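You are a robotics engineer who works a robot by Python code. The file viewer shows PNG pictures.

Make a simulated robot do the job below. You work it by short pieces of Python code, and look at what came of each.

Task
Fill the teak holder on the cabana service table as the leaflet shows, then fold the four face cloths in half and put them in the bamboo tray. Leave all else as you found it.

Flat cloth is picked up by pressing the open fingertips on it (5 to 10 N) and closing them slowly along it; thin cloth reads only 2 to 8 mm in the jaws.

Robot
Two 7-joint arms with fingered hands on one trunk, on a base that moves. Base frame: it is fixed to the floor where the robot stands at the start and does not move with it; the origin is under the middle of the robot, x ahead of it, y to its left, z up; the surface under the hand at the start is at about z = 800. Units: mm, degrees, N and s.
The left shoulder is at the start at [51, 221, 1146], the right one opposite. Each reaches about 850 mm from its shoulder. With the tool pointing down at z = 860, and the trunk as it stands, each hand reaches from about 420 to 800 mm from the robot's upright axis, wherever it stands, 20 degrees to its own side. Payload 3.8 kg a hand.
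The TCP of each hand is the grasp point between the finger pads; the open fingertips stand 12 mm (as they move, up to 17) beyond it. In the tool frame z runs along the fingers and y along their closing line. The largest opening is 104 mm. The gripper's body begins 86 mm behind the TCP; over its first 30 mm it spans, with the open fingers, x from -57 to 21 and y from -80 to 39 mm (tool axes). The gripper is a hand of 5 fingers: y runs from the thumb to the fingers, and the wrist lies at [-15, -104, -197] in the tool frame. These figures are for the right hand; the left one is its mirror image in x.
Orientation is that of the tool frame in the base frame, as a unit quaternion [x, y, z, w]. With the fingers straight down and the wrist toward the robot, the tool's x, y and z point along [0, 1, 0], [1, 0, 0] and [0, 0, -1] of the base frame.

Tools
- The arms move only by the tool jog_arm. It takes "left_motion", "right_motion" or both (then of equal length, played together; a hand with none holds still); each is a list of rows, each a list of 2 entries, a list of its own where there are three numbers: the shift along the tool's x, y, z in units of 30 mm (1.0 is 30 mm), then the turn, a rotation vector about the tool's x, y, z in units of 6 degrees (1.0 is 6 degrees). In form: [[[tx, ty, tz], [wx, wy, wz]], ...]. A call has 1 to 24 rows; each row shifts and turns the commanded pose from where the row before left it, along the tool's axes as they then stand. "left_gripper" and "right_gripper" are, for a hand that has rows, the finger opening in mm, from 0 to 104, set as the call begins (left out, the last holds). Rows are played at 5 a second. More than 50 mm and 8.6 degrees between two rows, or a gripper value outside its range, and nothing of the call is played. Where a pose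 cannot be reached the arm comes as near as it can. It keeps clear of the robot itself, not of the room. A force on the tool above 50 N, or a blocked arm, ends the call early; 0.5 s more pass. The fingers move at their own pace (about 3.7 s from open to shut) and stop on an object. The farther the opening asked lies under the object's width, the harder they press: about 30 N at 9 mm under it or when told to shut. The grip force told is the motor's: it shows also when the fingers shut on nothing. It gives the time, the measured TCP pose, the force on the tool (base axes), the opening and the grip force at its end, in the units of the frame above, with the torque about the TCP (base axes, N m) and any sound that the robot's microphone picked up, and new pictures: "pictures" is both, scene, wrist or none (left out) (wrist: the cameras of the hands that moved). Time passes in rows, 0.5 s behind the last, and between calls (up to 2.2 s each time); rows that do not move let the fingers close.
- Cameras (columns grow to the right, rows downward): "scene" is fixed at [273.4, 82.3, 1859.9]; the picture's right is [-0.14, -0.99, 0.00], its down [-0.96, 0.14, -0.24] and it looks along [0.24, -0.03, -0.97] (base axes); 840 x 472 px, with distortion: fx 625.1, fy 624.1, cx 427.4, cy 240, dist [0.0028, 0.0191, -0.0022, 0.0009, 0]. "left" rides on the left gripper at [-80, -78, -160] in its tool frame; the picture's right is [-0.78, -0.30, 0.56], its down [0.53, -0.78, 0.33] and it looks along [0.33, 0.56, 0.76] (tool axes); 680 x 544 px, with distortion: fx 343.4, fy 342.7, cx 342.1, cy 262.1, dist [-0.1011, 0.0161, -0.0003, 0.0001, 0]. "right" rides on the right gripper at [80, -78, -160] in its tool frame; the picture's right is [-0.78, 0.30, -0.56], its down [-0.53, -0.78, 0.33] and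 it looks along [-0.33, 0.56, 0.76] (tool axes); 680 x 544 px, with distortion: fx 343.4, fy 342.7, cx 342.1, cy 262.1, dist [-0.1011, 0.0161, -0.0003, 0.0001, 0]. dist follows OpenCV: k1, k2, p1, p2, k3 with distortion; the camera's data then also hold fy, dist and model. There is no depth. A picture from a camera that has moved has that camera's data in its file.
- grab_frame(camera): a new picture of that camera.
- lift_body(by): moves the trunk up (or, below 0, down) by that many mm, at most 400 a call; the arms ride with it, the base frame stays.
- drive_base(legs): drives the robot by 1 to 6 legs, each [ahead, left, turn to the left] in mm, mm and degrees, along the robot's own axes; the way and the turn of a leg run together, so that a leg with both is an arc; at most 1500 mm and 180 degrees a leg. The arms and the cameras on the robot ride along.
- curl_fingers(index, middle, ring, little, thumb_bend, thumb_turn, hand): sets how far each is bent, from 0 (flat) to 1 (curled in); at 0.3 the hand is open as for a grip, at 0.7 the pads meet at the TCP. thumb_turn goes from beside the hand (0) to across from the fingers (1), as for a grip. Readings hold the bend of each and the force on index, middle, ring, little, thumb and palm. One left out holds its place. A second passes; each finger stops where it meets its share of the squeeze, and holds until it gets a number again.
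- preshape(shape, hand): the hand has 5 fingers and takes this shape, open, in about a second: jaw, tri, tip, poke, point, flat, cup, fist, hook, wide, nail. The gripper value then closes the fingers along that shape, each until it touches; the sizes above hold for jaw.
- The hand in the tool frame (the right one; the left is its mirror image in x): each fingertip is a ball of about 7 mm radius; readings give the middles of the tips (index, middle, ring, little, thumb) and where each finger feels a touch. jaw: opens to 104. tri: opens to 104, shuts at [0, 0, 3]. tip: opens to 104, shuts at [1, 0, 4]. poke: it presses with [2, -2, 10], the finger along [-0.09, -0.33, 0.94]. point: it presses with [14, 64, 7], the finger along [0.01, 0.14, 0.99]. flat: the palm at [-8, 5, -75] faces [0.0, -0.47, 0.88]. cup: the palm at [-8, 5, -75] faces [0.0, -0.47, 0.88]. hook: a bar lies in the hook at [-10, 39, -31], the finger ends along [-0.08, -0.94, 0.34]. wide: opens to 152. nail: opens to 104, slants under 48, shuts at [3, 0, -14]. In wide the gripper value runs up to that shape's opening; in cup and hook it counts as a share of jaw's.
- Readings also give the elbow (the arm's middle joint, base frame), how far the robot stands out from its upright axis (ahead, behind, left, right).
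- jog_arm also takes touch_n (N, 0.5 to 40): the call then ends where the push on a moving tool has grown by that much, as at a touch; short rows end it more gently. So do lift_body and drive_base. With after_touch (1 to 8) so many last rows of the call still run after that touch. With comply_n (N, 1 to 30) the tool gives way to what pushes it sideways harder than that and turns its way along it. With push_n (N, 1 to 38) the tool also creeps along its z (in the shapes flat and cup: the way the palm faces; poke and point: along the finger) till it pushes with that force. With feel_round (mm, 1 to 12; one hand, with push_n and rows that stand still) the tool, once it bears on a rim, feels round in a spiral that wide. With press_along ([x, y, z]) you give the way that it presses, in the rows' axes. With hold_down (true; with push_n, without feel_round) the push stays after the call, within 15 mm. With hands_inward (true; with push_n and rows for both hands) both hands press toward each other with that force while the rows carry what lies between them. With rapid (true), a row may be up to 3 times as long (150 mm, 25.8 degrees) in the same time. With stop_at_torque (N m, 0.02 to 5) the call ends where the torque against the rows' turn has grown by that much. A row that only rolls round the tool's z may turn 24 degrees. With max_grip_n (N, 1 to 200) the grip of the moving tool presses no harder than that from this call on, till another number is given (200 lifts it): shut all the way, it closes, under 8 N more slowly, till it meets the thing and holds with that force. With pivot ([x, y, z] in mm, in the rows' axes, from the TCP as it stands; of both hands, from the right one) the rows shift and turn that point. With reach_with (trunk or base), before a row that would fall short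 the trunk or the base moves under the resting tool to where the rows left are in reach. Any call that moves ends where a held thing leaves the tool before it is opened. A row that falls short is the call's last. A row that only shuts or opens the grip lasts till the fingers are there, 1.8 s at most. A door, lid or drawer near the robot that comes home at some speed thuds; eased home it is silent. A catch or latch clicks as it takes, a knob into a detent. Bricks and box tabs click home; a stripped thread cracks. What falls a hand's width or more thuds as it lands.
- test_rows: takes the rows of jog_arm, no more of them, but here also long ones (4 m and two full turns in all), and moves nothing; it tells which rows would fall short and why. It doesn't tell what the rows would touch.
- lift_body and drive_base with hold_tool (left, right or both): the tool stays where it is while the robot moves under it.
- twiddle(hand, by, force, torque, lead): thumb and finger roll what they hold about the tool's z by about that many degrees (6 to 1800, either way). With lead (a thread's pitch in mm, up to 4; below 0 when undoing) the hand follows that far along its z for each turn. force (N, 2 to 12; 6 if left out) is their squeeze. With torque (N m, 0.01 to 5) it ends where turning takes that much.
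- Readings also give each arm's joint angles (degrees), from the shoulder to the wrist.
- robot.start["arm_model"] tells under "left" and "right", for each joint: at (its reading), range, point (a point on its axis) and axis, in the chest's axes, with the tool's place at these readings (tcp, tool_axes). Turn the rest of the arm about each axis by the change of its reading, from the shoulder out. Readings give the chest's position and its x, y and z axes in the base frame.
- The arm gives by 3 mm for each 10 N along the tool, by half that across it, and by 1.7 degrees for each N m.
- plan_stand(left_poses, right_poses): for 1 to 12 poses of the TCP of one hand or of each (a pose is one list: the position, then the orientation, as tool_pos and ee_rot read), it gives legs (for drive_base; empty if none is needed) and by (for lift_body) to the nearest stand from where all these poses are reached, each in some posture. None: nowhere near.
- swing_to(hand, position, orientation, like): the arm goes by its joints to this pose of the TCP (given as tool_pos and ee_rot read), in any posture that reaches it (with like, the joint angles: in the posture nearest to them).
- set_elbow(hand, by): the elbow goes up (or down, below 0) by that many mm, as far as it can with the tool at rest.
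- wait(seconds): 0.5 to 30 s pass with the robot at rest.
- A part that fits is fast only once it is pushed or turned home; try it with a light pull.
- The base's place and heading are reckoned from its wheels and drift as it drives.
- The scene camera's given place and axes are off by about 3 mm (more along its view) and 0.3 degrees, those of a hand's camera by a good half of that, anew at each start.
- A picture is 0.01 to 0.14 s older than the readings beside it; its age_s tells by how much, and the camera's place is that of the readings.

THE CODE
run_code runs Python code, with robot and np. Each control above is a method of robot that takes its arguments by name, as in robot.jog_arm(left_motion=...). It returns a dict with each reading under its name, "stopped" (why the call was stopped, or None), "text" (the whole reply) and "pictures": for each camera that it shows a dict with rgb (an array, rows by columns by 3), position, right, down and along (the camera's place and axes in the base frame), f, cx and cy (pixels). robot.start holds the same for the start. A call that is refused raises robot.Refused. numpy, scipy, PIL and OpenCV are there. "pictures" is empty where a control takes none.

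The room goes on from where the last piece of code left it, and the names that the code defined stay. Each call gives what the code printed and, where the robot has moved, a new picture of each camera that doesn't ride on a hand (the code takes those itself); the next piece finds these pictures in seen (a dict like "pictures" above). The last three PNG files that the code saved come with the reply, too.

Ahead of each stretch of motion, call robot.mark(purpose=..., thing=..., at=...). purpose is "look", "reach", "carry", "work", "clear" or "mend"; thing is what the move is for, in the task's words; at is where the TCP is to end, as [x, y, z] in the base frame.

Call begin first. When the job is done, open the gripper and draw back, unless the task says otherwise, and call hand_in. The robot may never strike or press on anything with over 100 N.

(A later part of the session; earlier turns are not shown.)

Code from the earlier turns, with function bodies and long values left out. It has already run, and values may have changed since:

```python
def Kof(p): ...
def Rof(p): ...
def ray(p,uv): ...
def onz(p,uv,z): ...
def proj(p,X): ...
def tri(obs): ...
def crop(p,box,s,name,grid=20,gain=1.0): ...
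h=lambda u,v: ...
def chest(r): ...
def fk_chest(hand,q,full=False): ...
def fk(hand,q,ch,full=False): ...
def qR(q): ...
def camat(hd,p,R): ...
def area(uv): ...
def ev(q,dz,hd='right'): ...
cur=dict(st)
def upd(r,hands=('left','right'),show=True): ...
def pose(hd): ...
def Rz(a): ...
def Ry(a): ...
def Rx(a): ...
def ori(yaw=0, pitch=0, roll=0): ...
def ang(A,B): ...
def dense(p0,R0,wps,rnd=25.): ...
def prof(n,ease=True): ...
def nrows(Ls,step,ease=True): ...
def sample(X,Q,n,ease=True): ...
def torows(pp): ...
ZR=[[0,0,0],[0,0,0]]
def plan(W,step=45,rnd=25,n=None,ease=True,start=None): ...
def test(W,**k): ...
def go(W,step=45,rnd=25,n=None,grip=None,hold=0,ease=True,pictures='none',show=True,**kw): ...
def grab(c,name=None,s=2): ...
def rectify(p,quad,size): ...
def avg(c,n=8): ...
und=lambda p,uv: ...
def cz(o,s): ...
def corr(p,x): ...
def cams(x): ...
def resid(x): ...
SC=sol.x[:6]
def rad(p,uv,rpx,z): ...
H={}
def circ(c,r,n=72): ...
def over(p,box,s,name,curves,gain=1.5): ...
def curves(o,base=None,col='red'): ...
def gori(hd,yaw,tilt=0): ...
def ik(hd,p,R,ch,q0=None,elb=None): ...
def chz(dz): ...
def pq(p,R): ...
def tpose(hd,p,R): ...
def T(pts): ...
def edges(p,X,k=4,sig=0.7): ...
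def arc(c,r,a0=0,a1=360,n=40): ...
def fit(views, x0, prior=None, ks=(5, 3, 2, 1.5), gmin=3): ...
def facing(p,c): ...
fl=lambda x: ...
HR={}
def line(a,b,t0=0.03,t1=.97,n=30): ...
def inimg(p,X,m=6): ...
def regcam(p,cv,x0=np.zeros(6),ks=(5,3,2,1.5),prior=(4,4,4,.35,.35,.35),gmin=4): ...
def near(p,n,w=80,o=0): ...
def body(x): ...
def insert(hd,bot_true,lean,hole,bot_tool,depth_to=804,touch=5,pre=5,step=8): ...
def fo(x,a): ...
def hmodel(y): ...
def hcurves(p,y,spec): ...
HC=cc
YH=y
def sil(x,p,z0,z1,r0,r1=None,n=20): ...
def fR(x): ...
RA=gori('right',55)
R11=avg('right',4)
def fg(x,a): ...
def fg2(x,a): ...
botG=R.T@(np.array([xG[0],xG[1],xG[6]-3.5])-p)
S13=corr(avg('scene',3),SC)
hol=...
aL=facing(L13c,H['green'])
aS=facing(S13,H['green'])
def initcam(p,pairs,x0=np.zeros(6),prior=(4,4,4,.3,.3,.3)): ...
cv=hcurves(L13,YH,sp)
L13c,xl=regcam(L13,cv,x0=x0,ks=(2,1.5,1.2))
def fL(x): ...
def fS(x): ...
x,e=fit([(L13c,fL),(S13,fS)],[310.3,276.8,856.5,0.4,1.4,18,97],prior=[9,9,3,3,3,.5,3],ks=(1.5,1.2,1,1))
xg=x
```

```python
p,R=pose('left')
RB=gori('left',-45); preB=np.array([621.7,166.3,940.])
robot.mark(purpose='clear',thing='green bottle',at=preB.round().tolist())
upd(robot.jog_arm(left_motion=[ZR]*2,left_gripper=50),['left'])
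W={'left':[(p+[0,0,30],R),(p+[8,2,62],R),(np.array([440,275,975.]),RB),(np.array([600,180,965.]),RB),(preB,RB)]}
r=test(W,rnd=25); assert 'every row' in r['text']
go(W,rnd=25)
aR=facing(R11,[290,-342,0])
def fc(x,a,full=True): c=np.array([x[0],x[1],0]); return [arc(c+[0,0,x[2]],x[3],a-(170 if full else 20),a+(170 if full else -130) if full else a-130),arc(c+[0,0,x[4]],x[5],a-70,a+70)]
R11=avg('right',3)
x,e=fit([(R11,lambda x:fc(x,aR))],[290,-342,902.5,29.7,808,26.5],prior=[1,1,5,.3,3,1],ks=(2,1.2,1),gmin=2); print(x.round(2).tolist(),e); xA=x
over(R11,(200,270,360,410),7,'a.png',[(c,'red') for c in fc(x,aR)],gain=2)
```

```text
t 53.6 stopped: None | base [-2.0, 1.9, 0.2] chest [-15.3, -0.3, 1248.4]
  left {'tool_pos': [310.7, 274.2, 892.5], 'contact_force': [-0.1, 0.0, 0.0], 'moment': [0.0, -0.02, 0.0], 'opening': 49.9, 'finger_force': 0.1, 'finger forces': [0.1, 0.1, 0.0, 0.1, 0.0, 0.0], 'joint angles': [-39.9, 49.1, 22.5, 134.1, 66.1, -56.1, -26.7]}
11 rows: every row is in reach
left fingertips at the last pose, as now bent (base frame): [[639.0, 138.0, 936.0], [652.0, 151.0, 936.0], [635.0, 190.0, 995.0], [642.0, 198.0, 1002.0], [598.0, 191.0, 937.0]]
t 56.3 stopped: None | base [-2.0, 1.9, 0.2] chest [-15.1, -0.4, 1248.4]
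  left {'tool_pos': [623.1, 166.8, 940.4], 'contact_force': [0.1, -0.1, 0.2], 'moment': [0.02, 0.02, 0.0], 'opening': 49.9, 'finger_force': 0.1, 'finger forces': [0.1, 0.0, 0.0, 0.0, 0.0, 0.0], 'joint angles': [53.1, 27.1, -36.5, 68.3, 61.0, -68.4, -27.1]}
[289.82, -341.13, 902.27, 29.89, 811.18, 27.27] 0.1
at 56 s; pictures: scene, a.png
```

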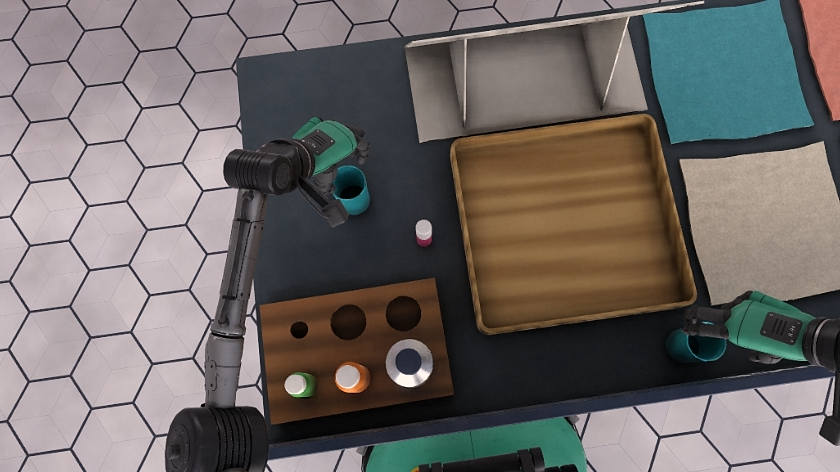

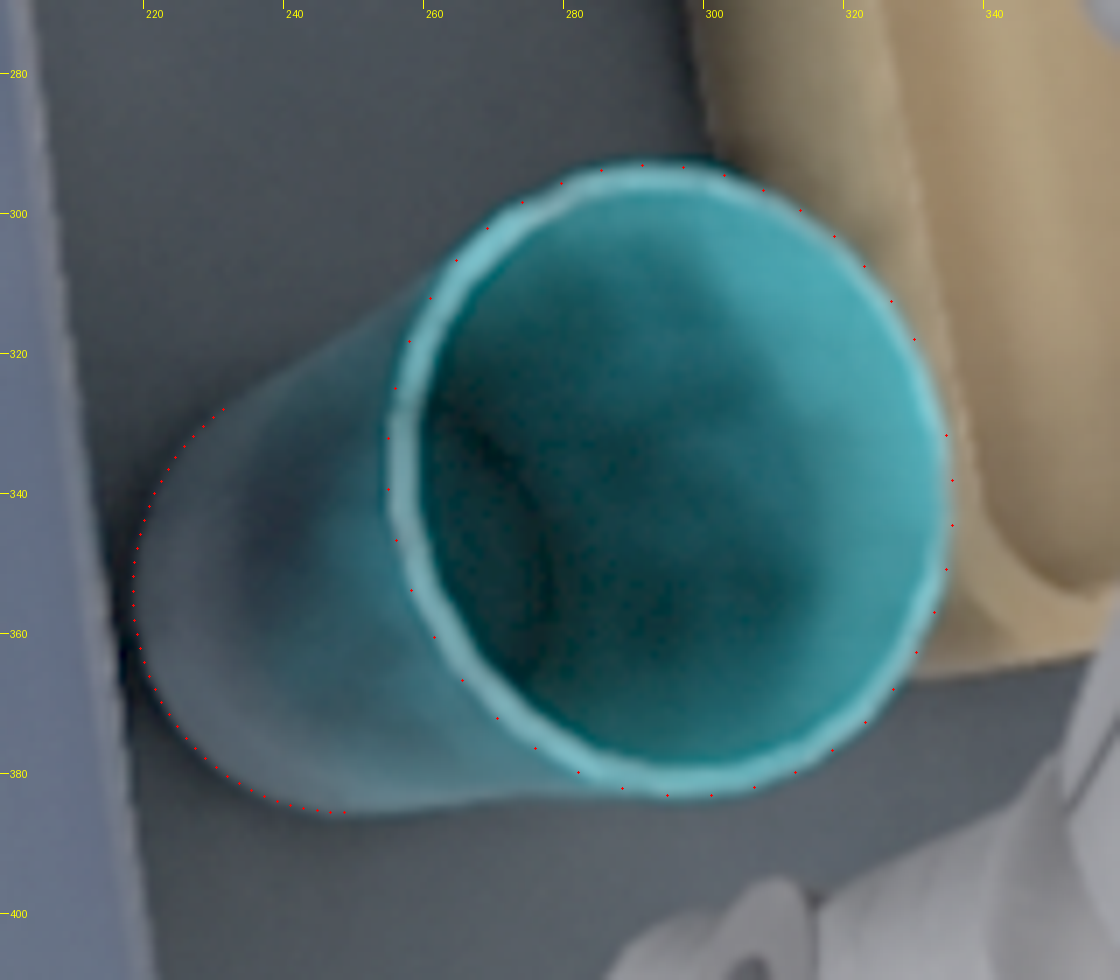

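```python
gA=np.array([xA[0],xA[1],890.])
robot.mark(purpose='reach',thing='cup',at=gA.round().tolist())
go({'right':[(gA,RA)]},step=18)
r=upd(robot.jog_arm(right_motion=[ZR]*5,right_gripper=40,max_grip_n=12),['right']); print(cur['right_fingertips'])
assert cur['right_finger_force']>8 and cur['right_opening']>45
p,R=pose('right'); botA=R.T@(np.array([xA[0],xA[1],xA[4]-4])-p); print(botA)
RP=Rz(25)@R; pP=H['cupA']+[-1,0,4+8]-RP@botA
W={'right':[(p+[0,0,30],R),(p+[12,10,78],R),(np.array([405,-120,970.]),Rz(15)@R),(pP+[2,-60,24],RP),(pP+[0,-6,15],RP),(pP,RP)]}
r=test(W,rnd=25); assert 'every row' in r['text']
robot.mark(purpose='carry',thing='cup',at=(pP-[0,0,40]).round().tolist())
go(W,rnd=25,hold=2)
R14=avg('right',5); S14=corr(avg('scene',3),SC); L14=avg('left',3)
p,R=pose('right'); b=p+R@botA
over(corr(R14,np.array([1,0,-4,0,0,0])),(20,100,450,544),3,'a.png',hol+[(circ(b+[1,0,0],27.3),'red')]); 
```

```text
t 57.8 stopped: None | base [-2.0, 1.9, 0.2] chest [-15.1, -0.4, 1248.4]
  right {'tool_pos': [289.9, -341.3, 890.1], 'contact_force': [-0.3, 0.0, 0.2], 'moment': [-0.02, -0.04, -0.02], 'opening': 83.5, 'finger_force': 0.0, 'finger forces': [0.0, 0.0, 0.1, 0.0, 0.0, 0.0], 'joint angles': [46.6, 106.1, -81.5, 124.1, 122.4, -27.7, -67.5]}
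t 59.7 stopped: None | base [-2.0, 1.9, 0.2] chest [-15.1, -0.4, 1248.4]
  right {'tool_pos': [290.0, -341.2, 890.2], 'contact_force': [-0.2, 0.0, 0.2], 'moment': [-0.02, -0.03, -0.01], 'opening': 52.0, 'finger_force': 12.5, 'finger forces': [6.0, 5.8, 0.1, 0.1, 11.8, 0.0], 'joint angles': [46.6, 106.1, -81.5, 124.1, 122.3, -27.7, -67.4]}
[[8.1, 33.3, 4.8], [-8.9, 33.0, 4.3], [-25.1, -6.6, -64.0], [-36.4, -7.0, -68.7], [0.0, -33.8, 2.6]]
[ 0.3 -0.3 83. ]
14 rows: every row is in reach
right fingertips at the last pose, as now bent (base frame): [[405.0, 142.0, 936.0], [421.0, 139.0, 936.0], [430.0, 98.0, 1004.0], [441.0, 95.0, 1009.0], [401.0, 75.0, 937.0]]
t 63.4 stopped: None | base [-2.0, 1.9, 0.2] chest [-15.0, -0.0, 1249.1]
  right {'tool_pos': [407.4, 108.5, 939.5], 'contact_force': [-0.1, -0.2, -0.6], 'moment': [0.02, -0.01, 0.0], 'opening': 51.3, 'finger_force': 12.4, 'finger forces': [5.6, 5.7, 0.0, 0.1, 11.2, 0.0], 'joint angles': [60.5, 20.3, -72.2, 97.6, 67.2, -62.0, -11.0]}
at 63 s; pictures: scene, a.png
```

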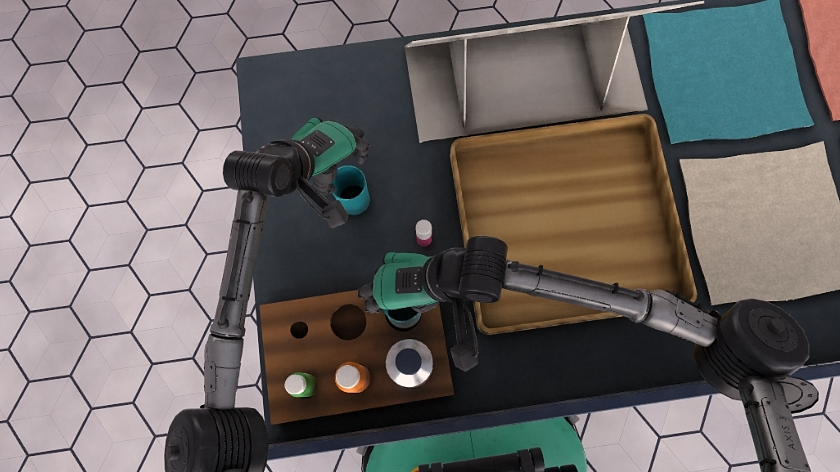

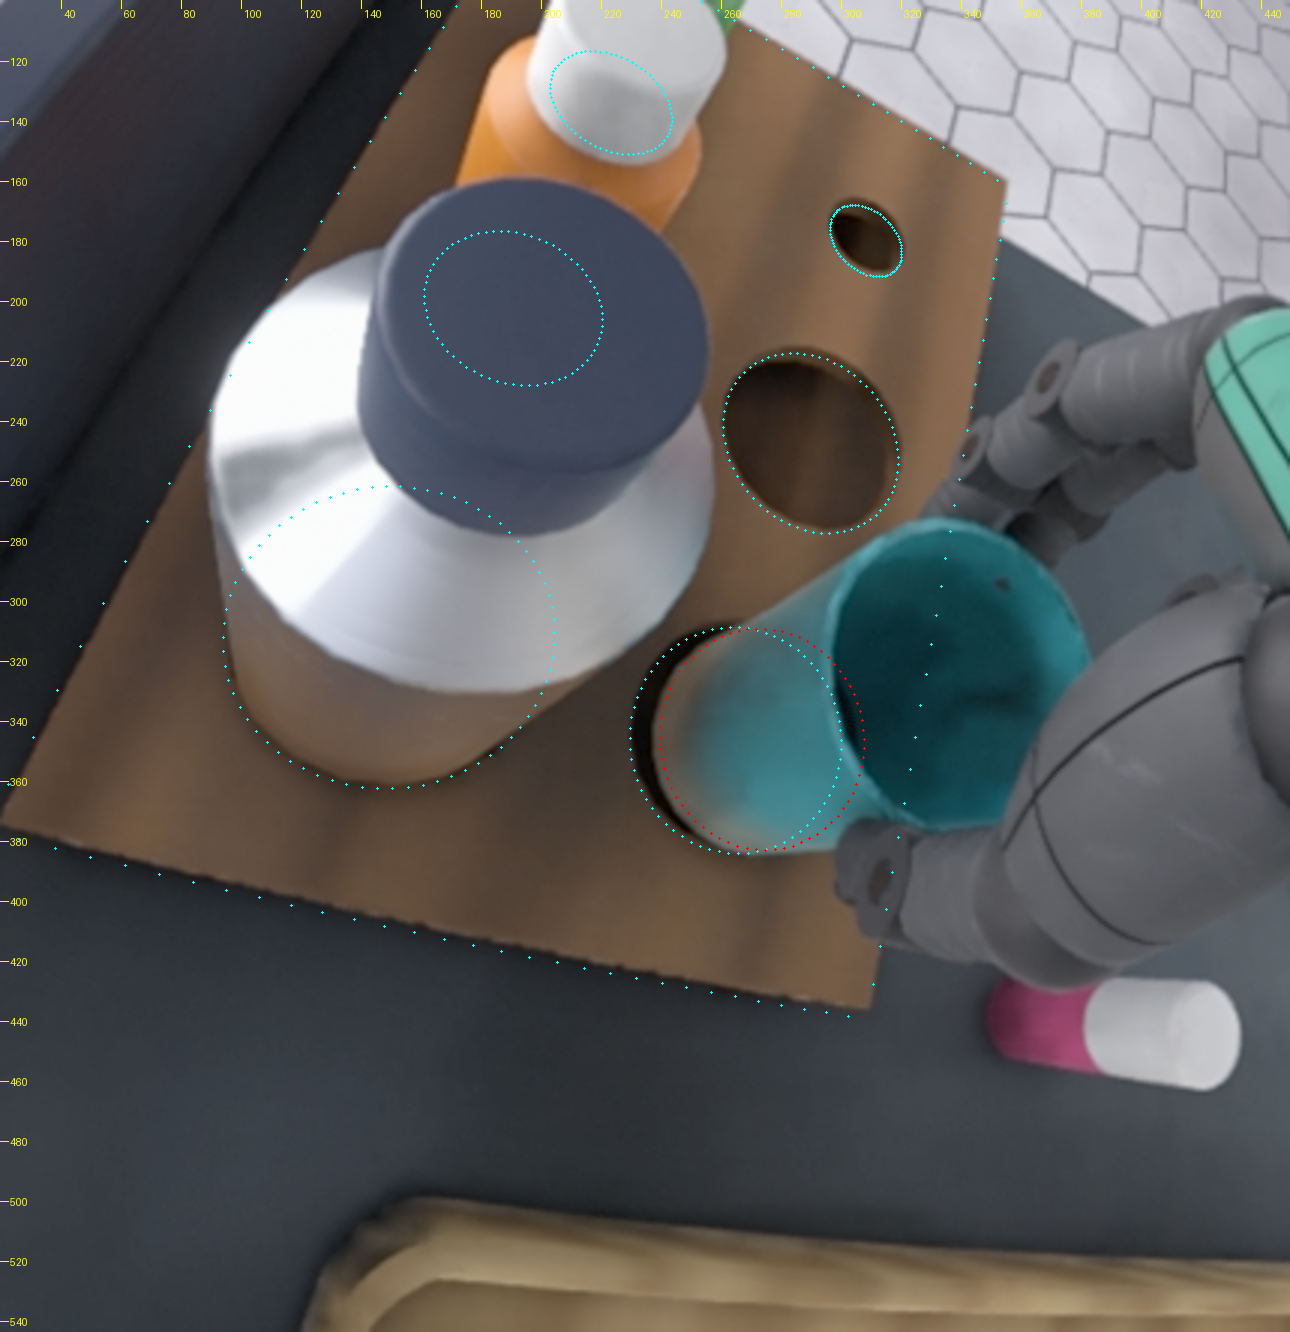

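```python
x0=initcam(R14,[(HC['FR'],(309.7,435.5)),(HC['FL'],(355.5,159.5)),(HC['NR'],(19.5,373))],np.array([1,0,-4,0,0,0.])); print(x0)
sp=[('cupA',50,-15),('cupB',85),('pink',85),('FL','FR',.03,.3),('FL','FR',.93,.98),('NR','FR',.03,.97),('FL','NL',.03,.5),('NR','NL',.03,.3)]
cv=hcurves(R14,YH,sp)
R14c,xl=regcam(R14,cv,x0=x0,ks=(2,1.5,1.2)); print(xl.round(2).tolist())
bt=R14c['position']+Rof(R14c)@Rof(R14).T@(b-R14['position']); print('predicted',bt)
aR=facing(R14c,H['cupA']); aS=facing(S14,H['cupA'])
def fR(x): B=body(x); return [B(4,27.3,aR-70,aR+70),B(x[5],29.9,aR-170,aR+35)]+sil(x,R14c,10,60,27.45,28.9)
def fS(x): B=body(x); return [B(x[5],29.9,160,235)]
x,e=fit([(R14c,fR),(S14,fS)],np.r_[bt,0,0,95],prior=[9,9,1.5,3,3,1.5],ks=(3,1.5,1)); print(x.round(2).tolist(),e,'hole',H['cupA']); xa=x
over(R14c,(200,200,400,450),5,'a.png',[(c,'red') for c in fR(x)]+[(c,'cyan') for c in cv]); over(S14,(370,285,440,345),12,'b.png',[(c,'red') for c in fS(x)]+[(circ(H[n],HR[n]),'cyan') for n in H]);
```

```text
[ 0.4 -1.7 -2.5 -0.2  0.1 -0.3]
[1.95, -0.17, -2.21, -0.31, 0.36, -0.23]
predicted [407.7 106.4 853.3]
[406.29, 105.44, 849.98, -0.76, 3.27, 94.68] 0.2 hole [405.5 108.9 845. ]
at 63 s; pictures: a.png, b.png
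```

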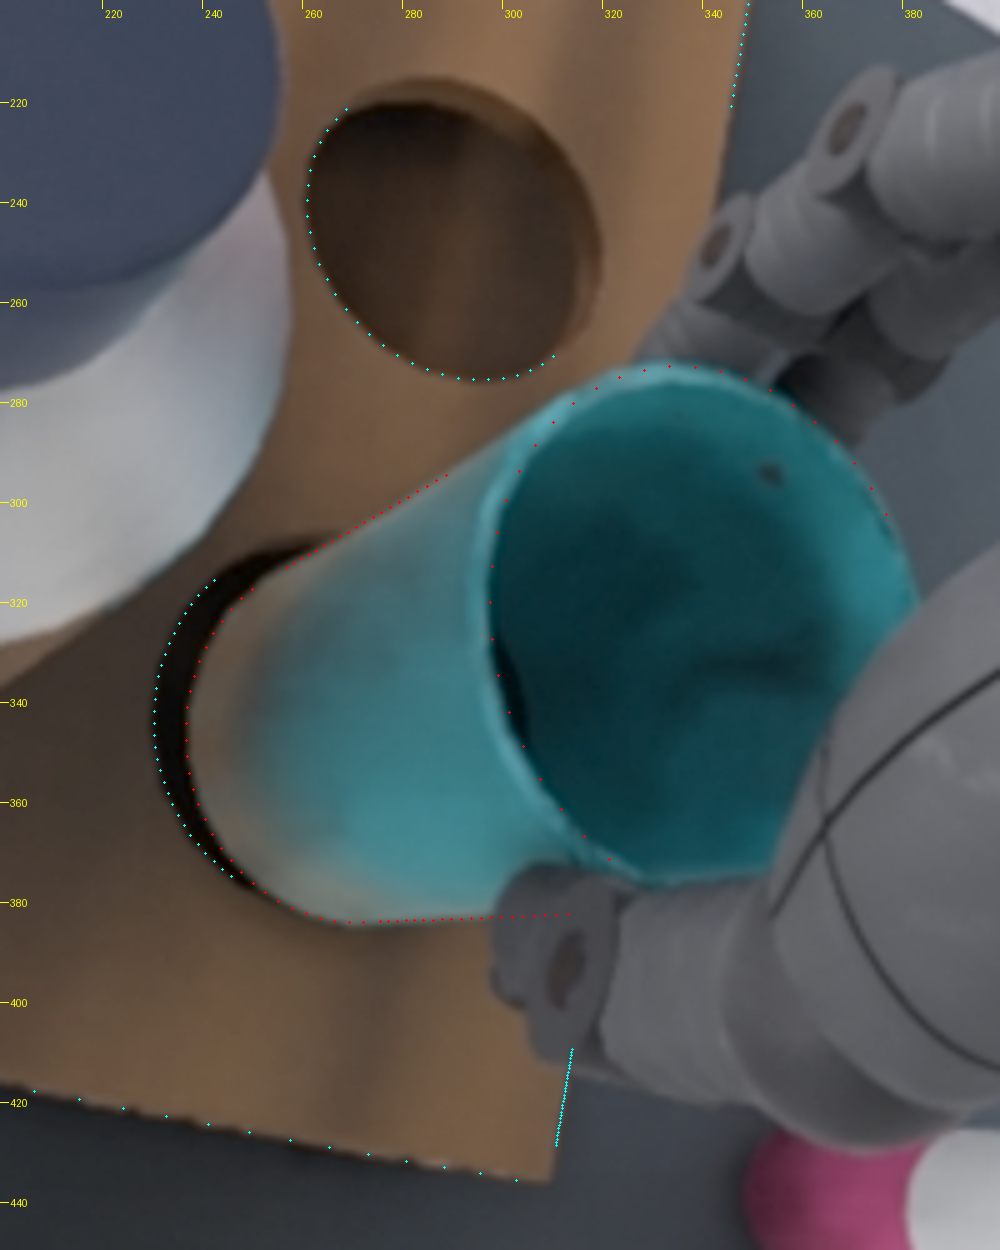

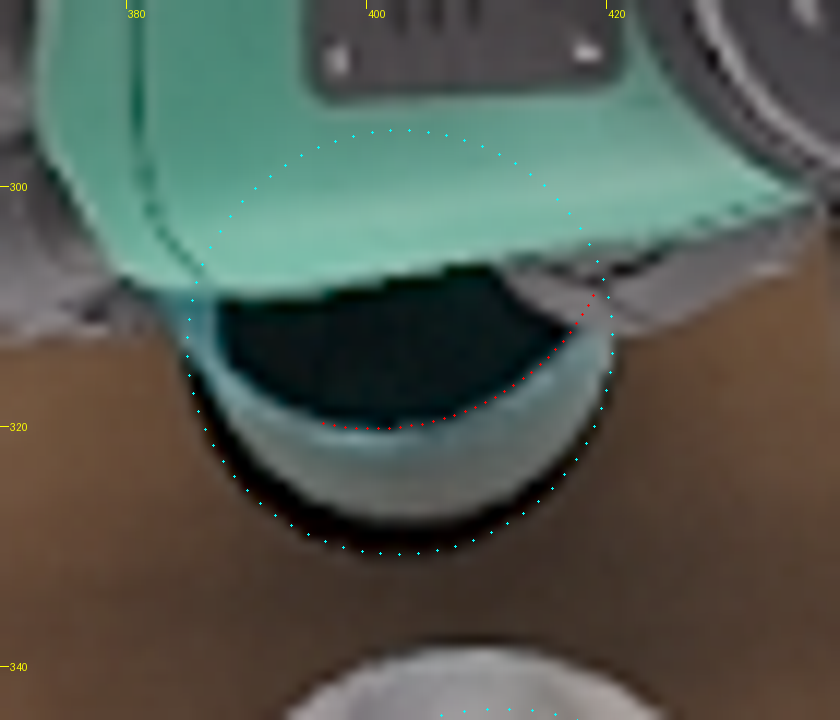

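```python
def fR(x): B=body(x); return [B(4,27.3,aR-70,aR+70),B(x[5],29.9,aR-170,aR-100),B(x[5],x[6],aR-60,aR+35)]+[sil(x,R14c,10,60,27.45,28.9)[0],sil(x,R14c,10,35,27.45,28.2)[1]]
def fS(x): B=body(x); return [B(x[5],x[6],110,225),B(4,27.3,120,225)]
x,e=fit([(R14c,fR),(S14,fS)],[406.5,106,852,-.5,1.5,95,27.8],prior=[9,9,2,3,3,1.5,.4],ks=(2,1.2,1)); print(x.round(2).tolist(),e,'hole',H['cupA']); xa=x
over(R14c,(200,250,400,410),6,'a.png',[(c,'red') for c in fR(x)]+[(c,'cyan') for c in cv]); over(S14,(370,285,440,345),12,'b.png',[(c,'red') for c in fS(x)]+[(circ(H[n],HR[n]),'cyan') for n in H]);
```

```text
[407.21, 105.86, 848.1, 0.09, 1.73, 97.75, 28.45] 0.2 hole [405.5 108.9 845. ]
at 63 s; pictures: a.png, b.png
```

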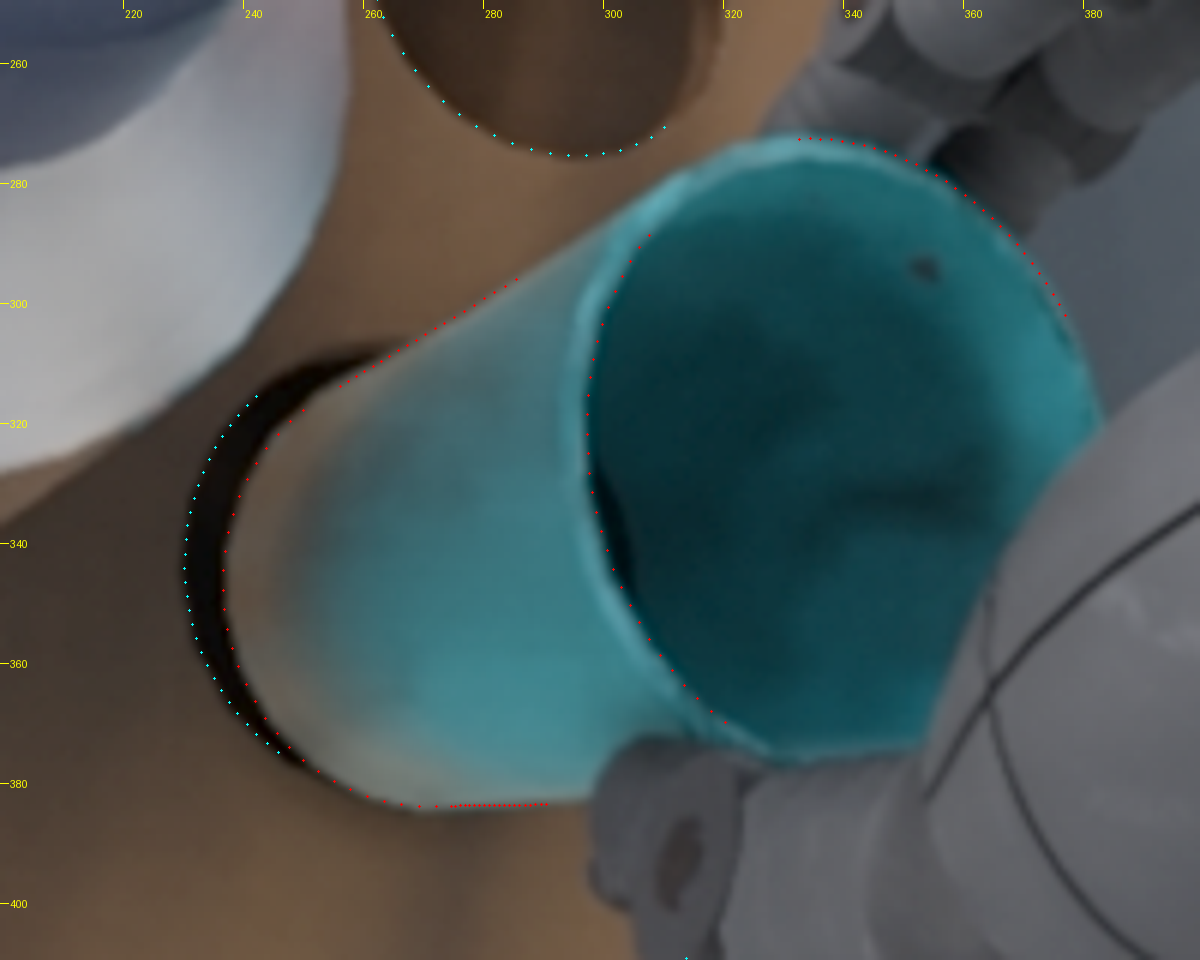

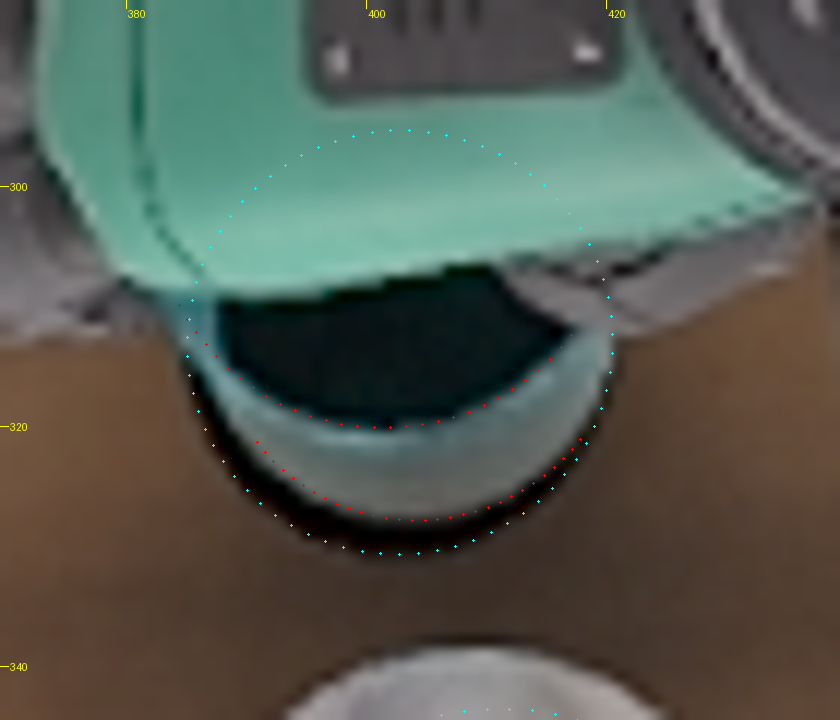

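```python
def fR(x): B=body(x); return [B(4,x[7],aR-70,aR+70),B(x[5],x[6]+2.2,aR-170,aR-100),B(x[5],x[6],aR-60,aR+35)]+[sil(x,R14c,10,60,x[7]+.15,x[7]+1.5)[0],sil(x,R14c,10,35,x[7]+.15,x[7]+.8)[1]]
def fS(x): B=body(x); return [B(x[5],x[6],110,225),B(4,x[7],105,235)]
x,e=fit([(R14c,fR),(S14,fS)],[407.2,106.5,851,0,1.5,95,27.8,27.6],prior=[9,9,3,3,3,2.5,.6,.6],ks=(2,1.2,1)); print(x.round(2).tolist(),e,'hole',H['cupA']); xa=x
over(R14c,(200,250,400,410),6,'a.png',[(c,'red') for c in fR(x)]+[(c,'cyan') for c in cv]); over(S14,(370,285,440,345),12,'b.png',[(c,'red') for c in fS(x)]+[(circ(H[n],HR[n]),'cyan') for n in H]);
```

```text
[407.64, 106.3, 847.43, 0.18, 1.75, 97.03, 28.32, 27.65] 0.21 hole [405.5 108.9 845. ]
at 63 s; pictures: a.png, b.png
```

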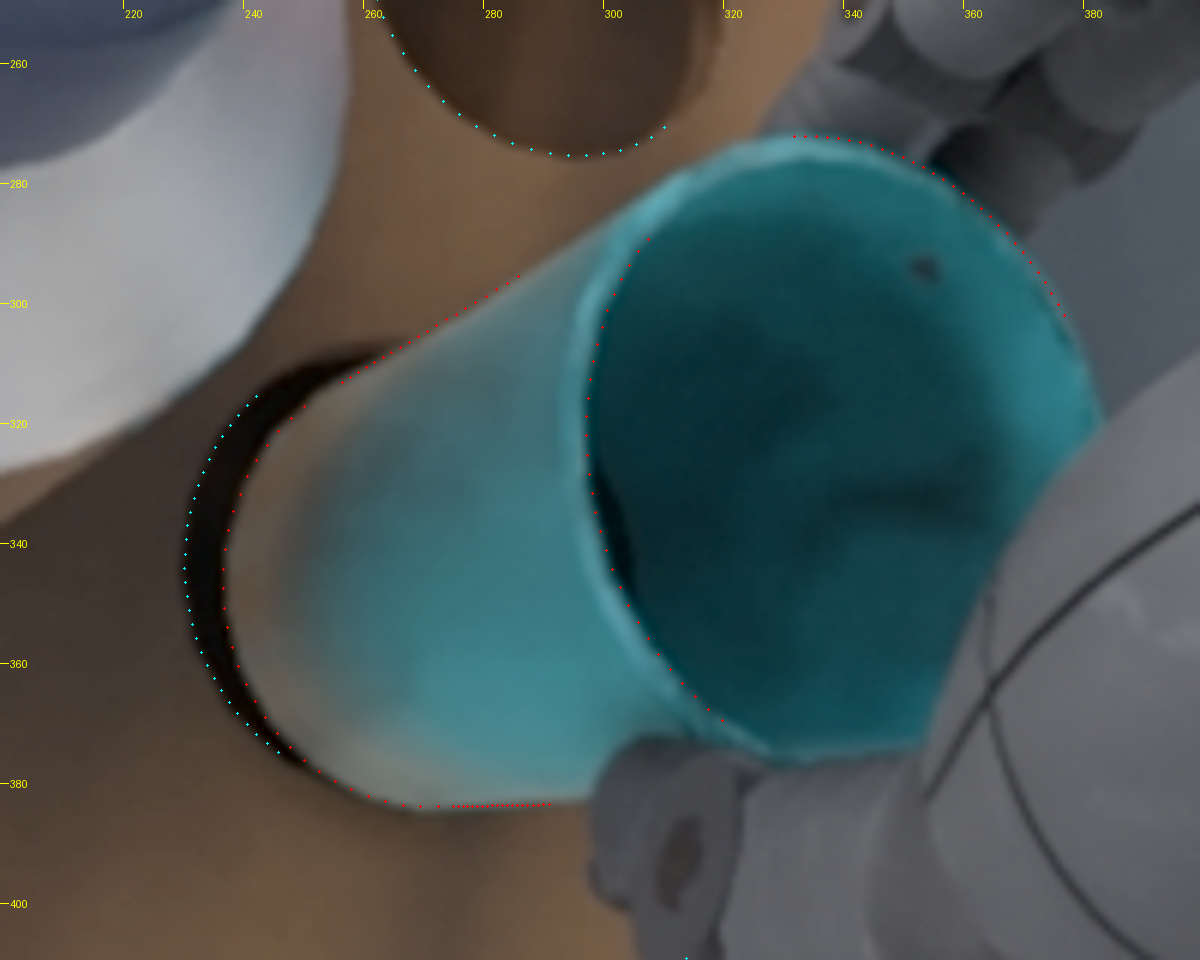

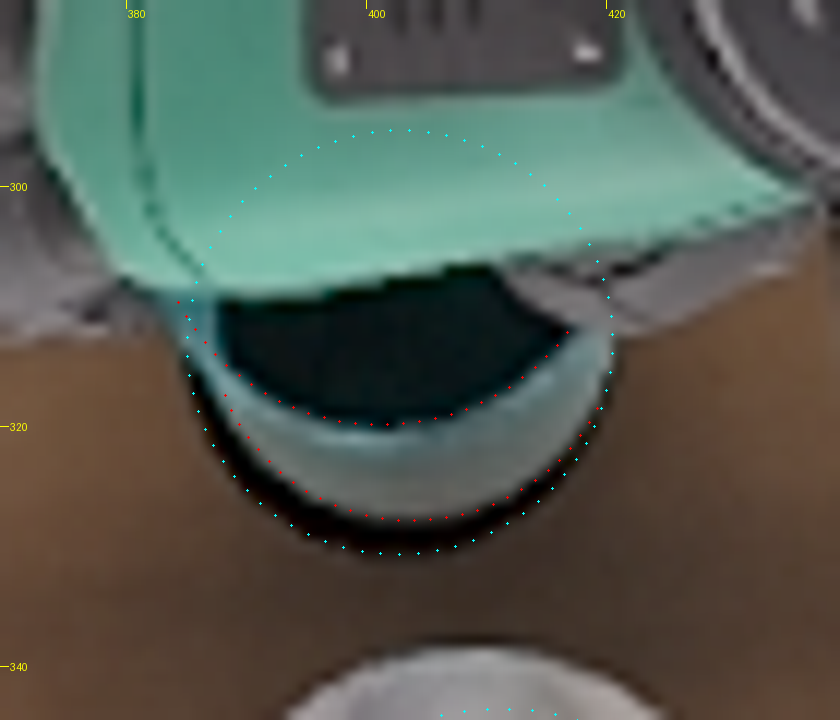

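```python
r=insert('right',np.array([407.2,106.3,852.]),(0,1.2),H['cupA'],botA,depth_to=806,touch=4,pre=6)
crop(avg('right',2),(150,200,450,470),4,'a.png',gain=1.5)
```

```text
t 66.1 stopped: stopped in row 8 (right hand): the force on the tool changed by as much as was asked; the commanded pose now lies on the row's line, as far along as the tool got | base [-2.0, 1.9, 0.2] chest [-14.7, -0.0, 1249.1]
  right {'tool_pos': [403.9, 111.8, 903.8], 'contact_force': [-0.4, 0.0, 0.2], 'moment': [0.0, -0.08, -0.03], 'opening': 51.8, 'finger_force': 11.9, 'finger forces': [6.2, 5.7, 0.0, 0.0, 11.9, 0.0], 'joint angles': [57.5, 19.8, -74.3, 95.9, 63.4, -58.4, -11.9]}
foot now at z 816.3 aim [404.  111.1 893.5] | t: 66.1
left_tool_pos: [623.0, 167.2, 939.5]
left_ee_rot: [0.923, 0.384, 0.001, -0.001]
left_contact_force: [0.1, 0.0, 0.2]
left_moment: [0.02, 0.02, 0.0]
left_opening: 49.9
left_finger_force: 0.1
left_shape: tri
left_bend: [0.51, 0.51, 0.95, 0.96, 0.51, 1.0]
left_finger forces: [0.1, 0.1, 0.0, 0.0,
at 66 s; pictures: scene, a.png
```

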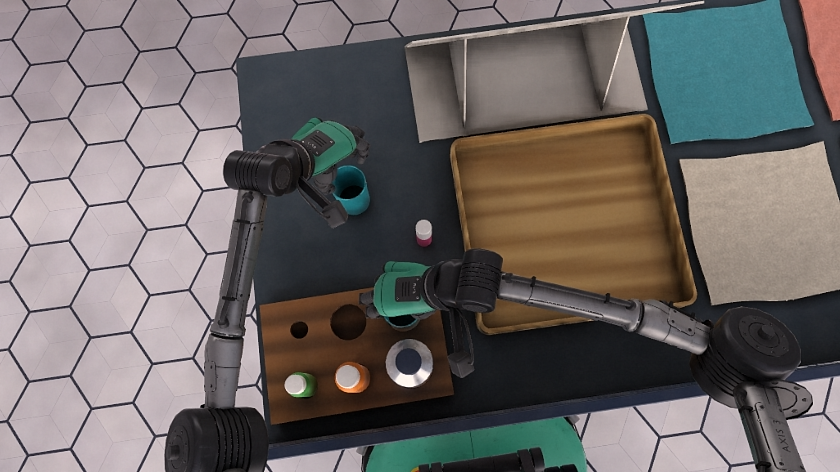

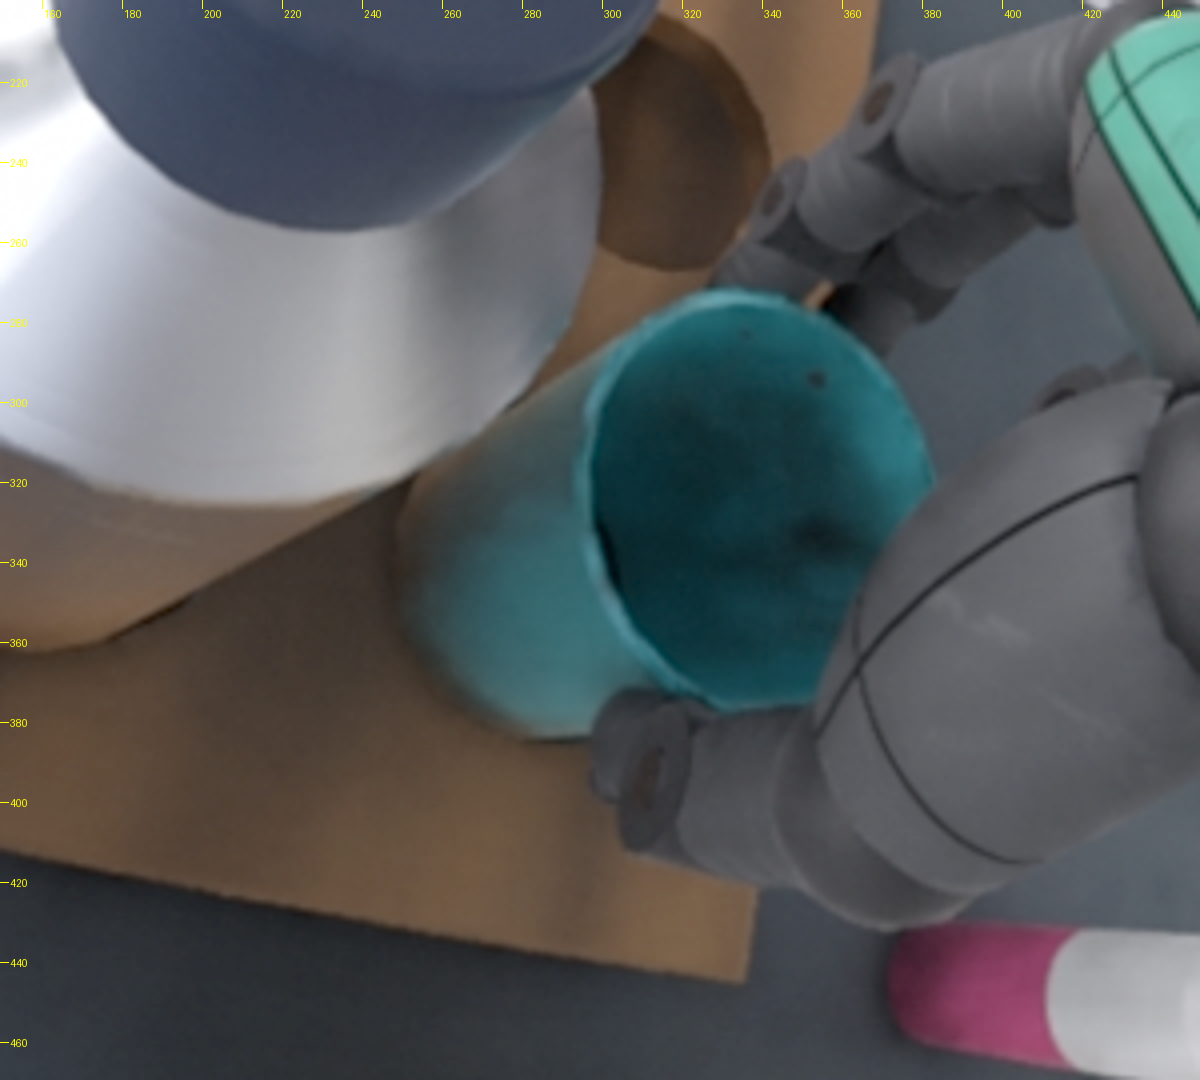

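```python
p,R=pose('right')
pk=np.array([490,-110,1000.]); Rk=gori('right',62)
robot.mark(purpose='clear',thing='cup',at=pk.round().tolist())
upd(robot.jog_arm(right_motion=[ZR]*2,right_gripper=78),['right'])
W={'right':[(p+[0,0,25],R),(p+[6,-6,62],R),(pk,Rk)]}
r=test(W,rnd=25); assert 'every row' in r['text']
go(W,rnd=25)
L15=avg('left',4); aL=facing(L15,[622,166,0])
def fc(x,a): c=np.array([x[0],x[1],0]); return [arc(c+[0,0,x[2]],x[3]+2.1,a+100,a+260),arc(c+[0,0,x[2]],x[3],a-60,a+60),arc(c+[0,0,x[4]],x[5],a-60,a+60)]
x,e=fit([(L15,lambda x:fc(x,aL))],[622,166,893,28,801,27.5],prior=[2,2,5,.3,3,.5],ks=(4,2,1.2,1),gmin=2); print(x.round(2).tolist(),e); xB=x
over(L15,(300,250,520,430),6,'a.png',[(c,'red') for c in fc(x,aL)],gain=2)
```

```text
t 68.1 stopped: None | base [-2.0, 1.9, 0.2] chest [-15.1, -0.1, 1249.1]
  right {'tool_pos': [402.8, 110.9, 903.7], 'contact_force': [-0.3, -0.3, 0.1], 'moment': [0.04, -0.05, -0.02], 'opening': 76.4, 'finger_force': 0.1, 'finger forces': [0.0, 0.0, 0.1, 0.1, 0.1, 0.0], 'joint angles': [57.4, 20.0, -74.3, 96.2, 63.3, -58.4, -11.8]}
8 rows: every row is in reach
right fingertips at the last pose, as now bent (base frame): [[504.0, -65.0, 996.0], [520.0, -74.0, 996.0], [509.0, -128.0, 1056.0], [519.0, -135.0, 1062.0], [468.0, -152.0, 996.0]]
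t 70.2 stopped: None | base [-2.0, 1.9, 0.2] chest [-15.1, -0.2, 1248.9]
  right {'tool_pos': [490.8, -110.9, 999.3], 'contact_force': [-0.2, -0.1, 0.1], 'moment': [0.0, -0.04, -0.01], 'opening': 76.4, 'finger_force': 0.1, 'finger forces': [0.0, 0.0, 0.0, 0.1, 0.0, 0.0], 'joint angles': [59.8, 49.0, -57.3, 103.2, 81.0, -64.9, -17.2]}
[622.56, 166.9, 892.79, 27.57, 801.13, 27.79] 0.1
at 70 s; pictures: scene, a.png
```

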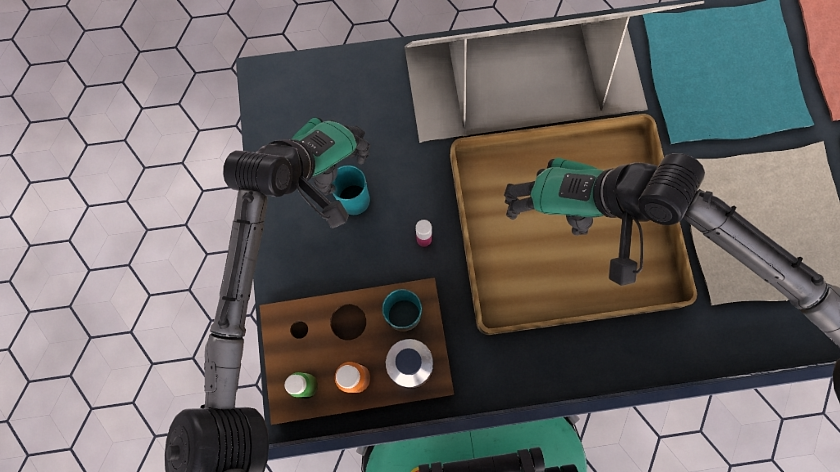

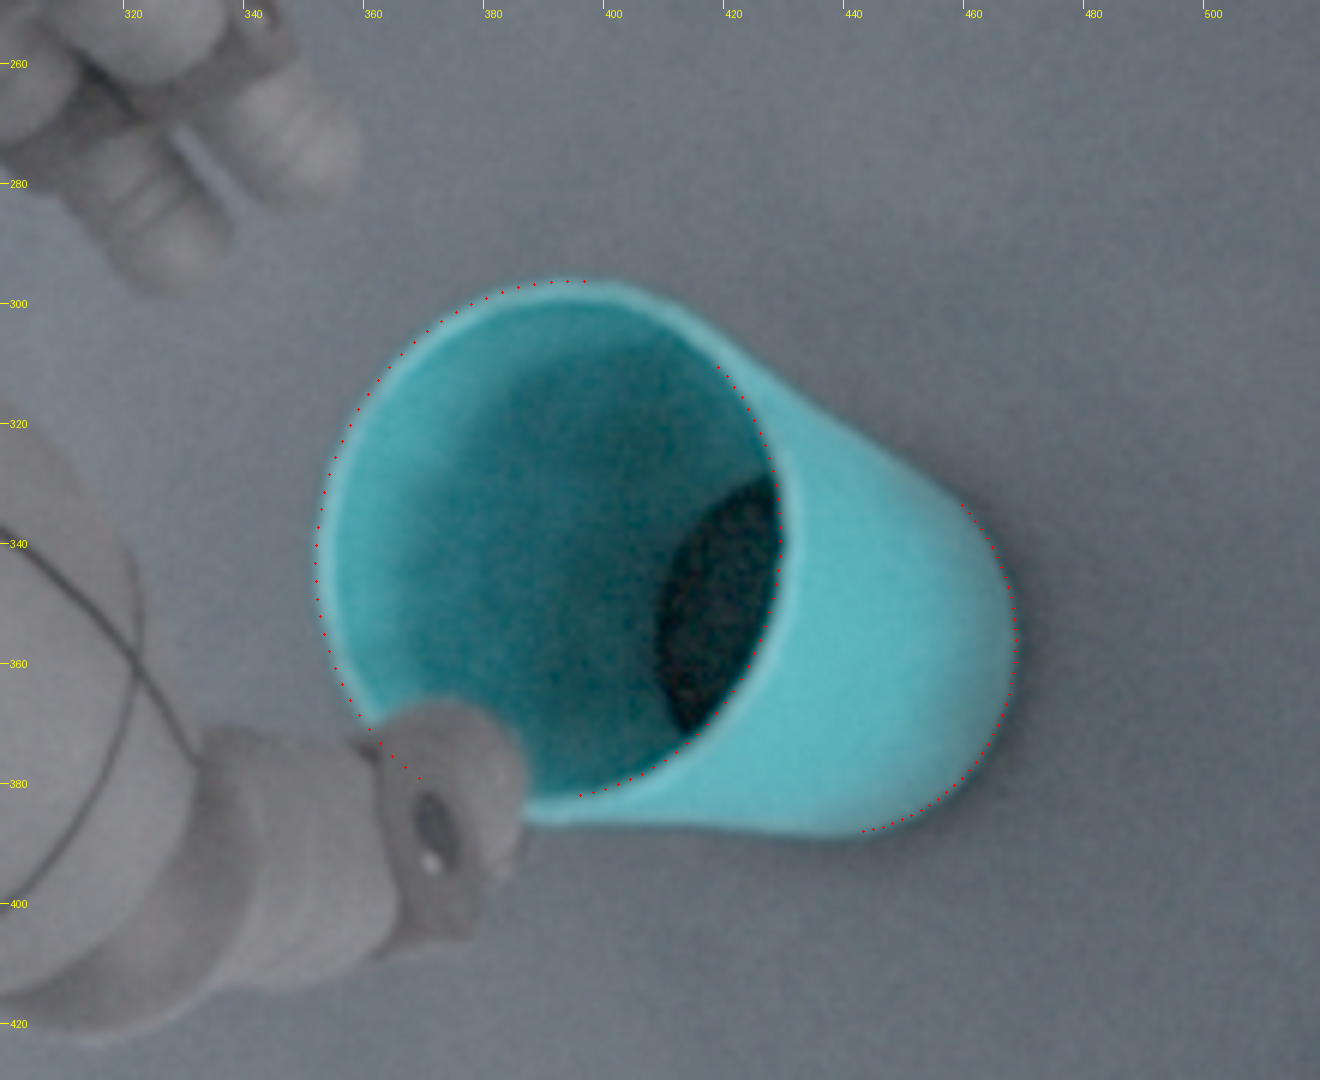

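```python
gB=np.array([xB[0],xB[1],880.5])
robot.mark(purpose='reach',thing='cup',at=gB.round().tolist())
r=go({'left':[(gB,RB)]},step=11,grip={'left':84}); assert not r['stopped']
r=upd(robot.jog_arm(left_motion=[ZR]*5,left_gripper=40,max_grip_n=12),['left']); print(cur['left_fingertips'])
assert cur['left_finger_force']>8 and cur['left_opening']>45
p,R=pose('left'); botB=R.T@(np.array([xB[0],xB[1],xB[4]-4])-p); print(botB)
RP=Rz(5)@R; pP=H['cupB']+[1.5,-3.5,-6+9]-RP@botB
W={'left':[(p+[0,0,25],R),(p+[-20,4,72],R),(pP+[55,0,22],RP),(pP+[6,0,14],RP),(pP,RP)]}
r=test(W,rnd=20); assert 'every row' in r['text']
robot.mark(purpose='carry',thing='cup',at=(pP-[0,0,40]).round().tolist())
go(W,rnd=20,hold=2)
L16=avg('left',5); S16=corr(avg('scene',3),SC); R16=avg('right',4)
p,R=pose('left'); b=p+R@botB
over(corr(L16,np.array([-1,3.5,6,0,0,0])),(250,80,680,544),3,'a.png',hol+[(circ(b+[-1,3.5,10],27.6),'red')]); over(corr(R16,np.array([1,-1,-3,0,0,0])),(60,0,330,220),5,'b.png',hol);
```

```text
t 72.0 stopped: None | base [-2.0, 1.9, 0.2] chest [-15.0, -0.3, 1248.9]
  left {'tool_pos': [622.5, 166.0, 881.0], 'contact_force': [0.1, -0.1, 0.0], 'moment': [0.01, 0.02, 0.0], 'opening': 84.9, 'finger_force': 0.2, 'finger forces': [0.0, 0.0, 0.0, 0.0, 0.0, 0.1], 'joint angles': [49.4, 24.8, -37.0, 62.7, 60.5, -61.7, -31.9]}
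t 74.1 stopped: None | base [-2.0, 1.9, 0.2] chest [-15.0, -0.2, 1248.9]
  left {'tool_pos': [622.6, 166.4, 880.8], 'contact_force': [0.1, 0.1, 0.1], 'moment': [0.0, 0.01, 0.0], 'opening': 50.1, 'finger_force': 12.1, 'finger forces': [6.4, 5.6, 0.0, 0.1, 11.9, 0.0], 'joint angles': [49.4, 24.8, -37.0, 62.6, 60.5, -61.7, -31.9]}
[[-8.7, 30.8, 4.4], [8.1, 29.7, 4.2], [24.4, -6.0, -64.3], [37.2, -5.5, -68.0], [-0.4, -36.1, 3.5]]
[ 0.2 -0.4 83.7]
8 rows: every row is in reach
left fingertips at the last pose, as now bent (base frame): [[423.0, 169.0, 928.0], [433.0, 183.0, 928.0], [417.0, 219.0, 996.0], [425.0, 228.0, 1001.0], [378.0, 219.0, 930.0]]
t 76.2 stopped: None | base [-2.0, 1.9, 0.2] chest [-15.0, -0.2, 1249.3]
  left {'tool_pos': [405.2, 195.9, 932.3], 'contact_force': [-0.1, 0.0, -0.4], 'moment': [0.0, 0.0, 0.0], 'opening': 49.9, 'finger_force': 11.9, 'finger forces': [6.4, 5.5, 0.0, 0.0, 11.8, 0.0], 'joint angles': [10.9, 61.2, -21.4, 126.0, 58.9, -60.4, 1.7]}
at 76 s; pictures: scene, a.png, b.png
```

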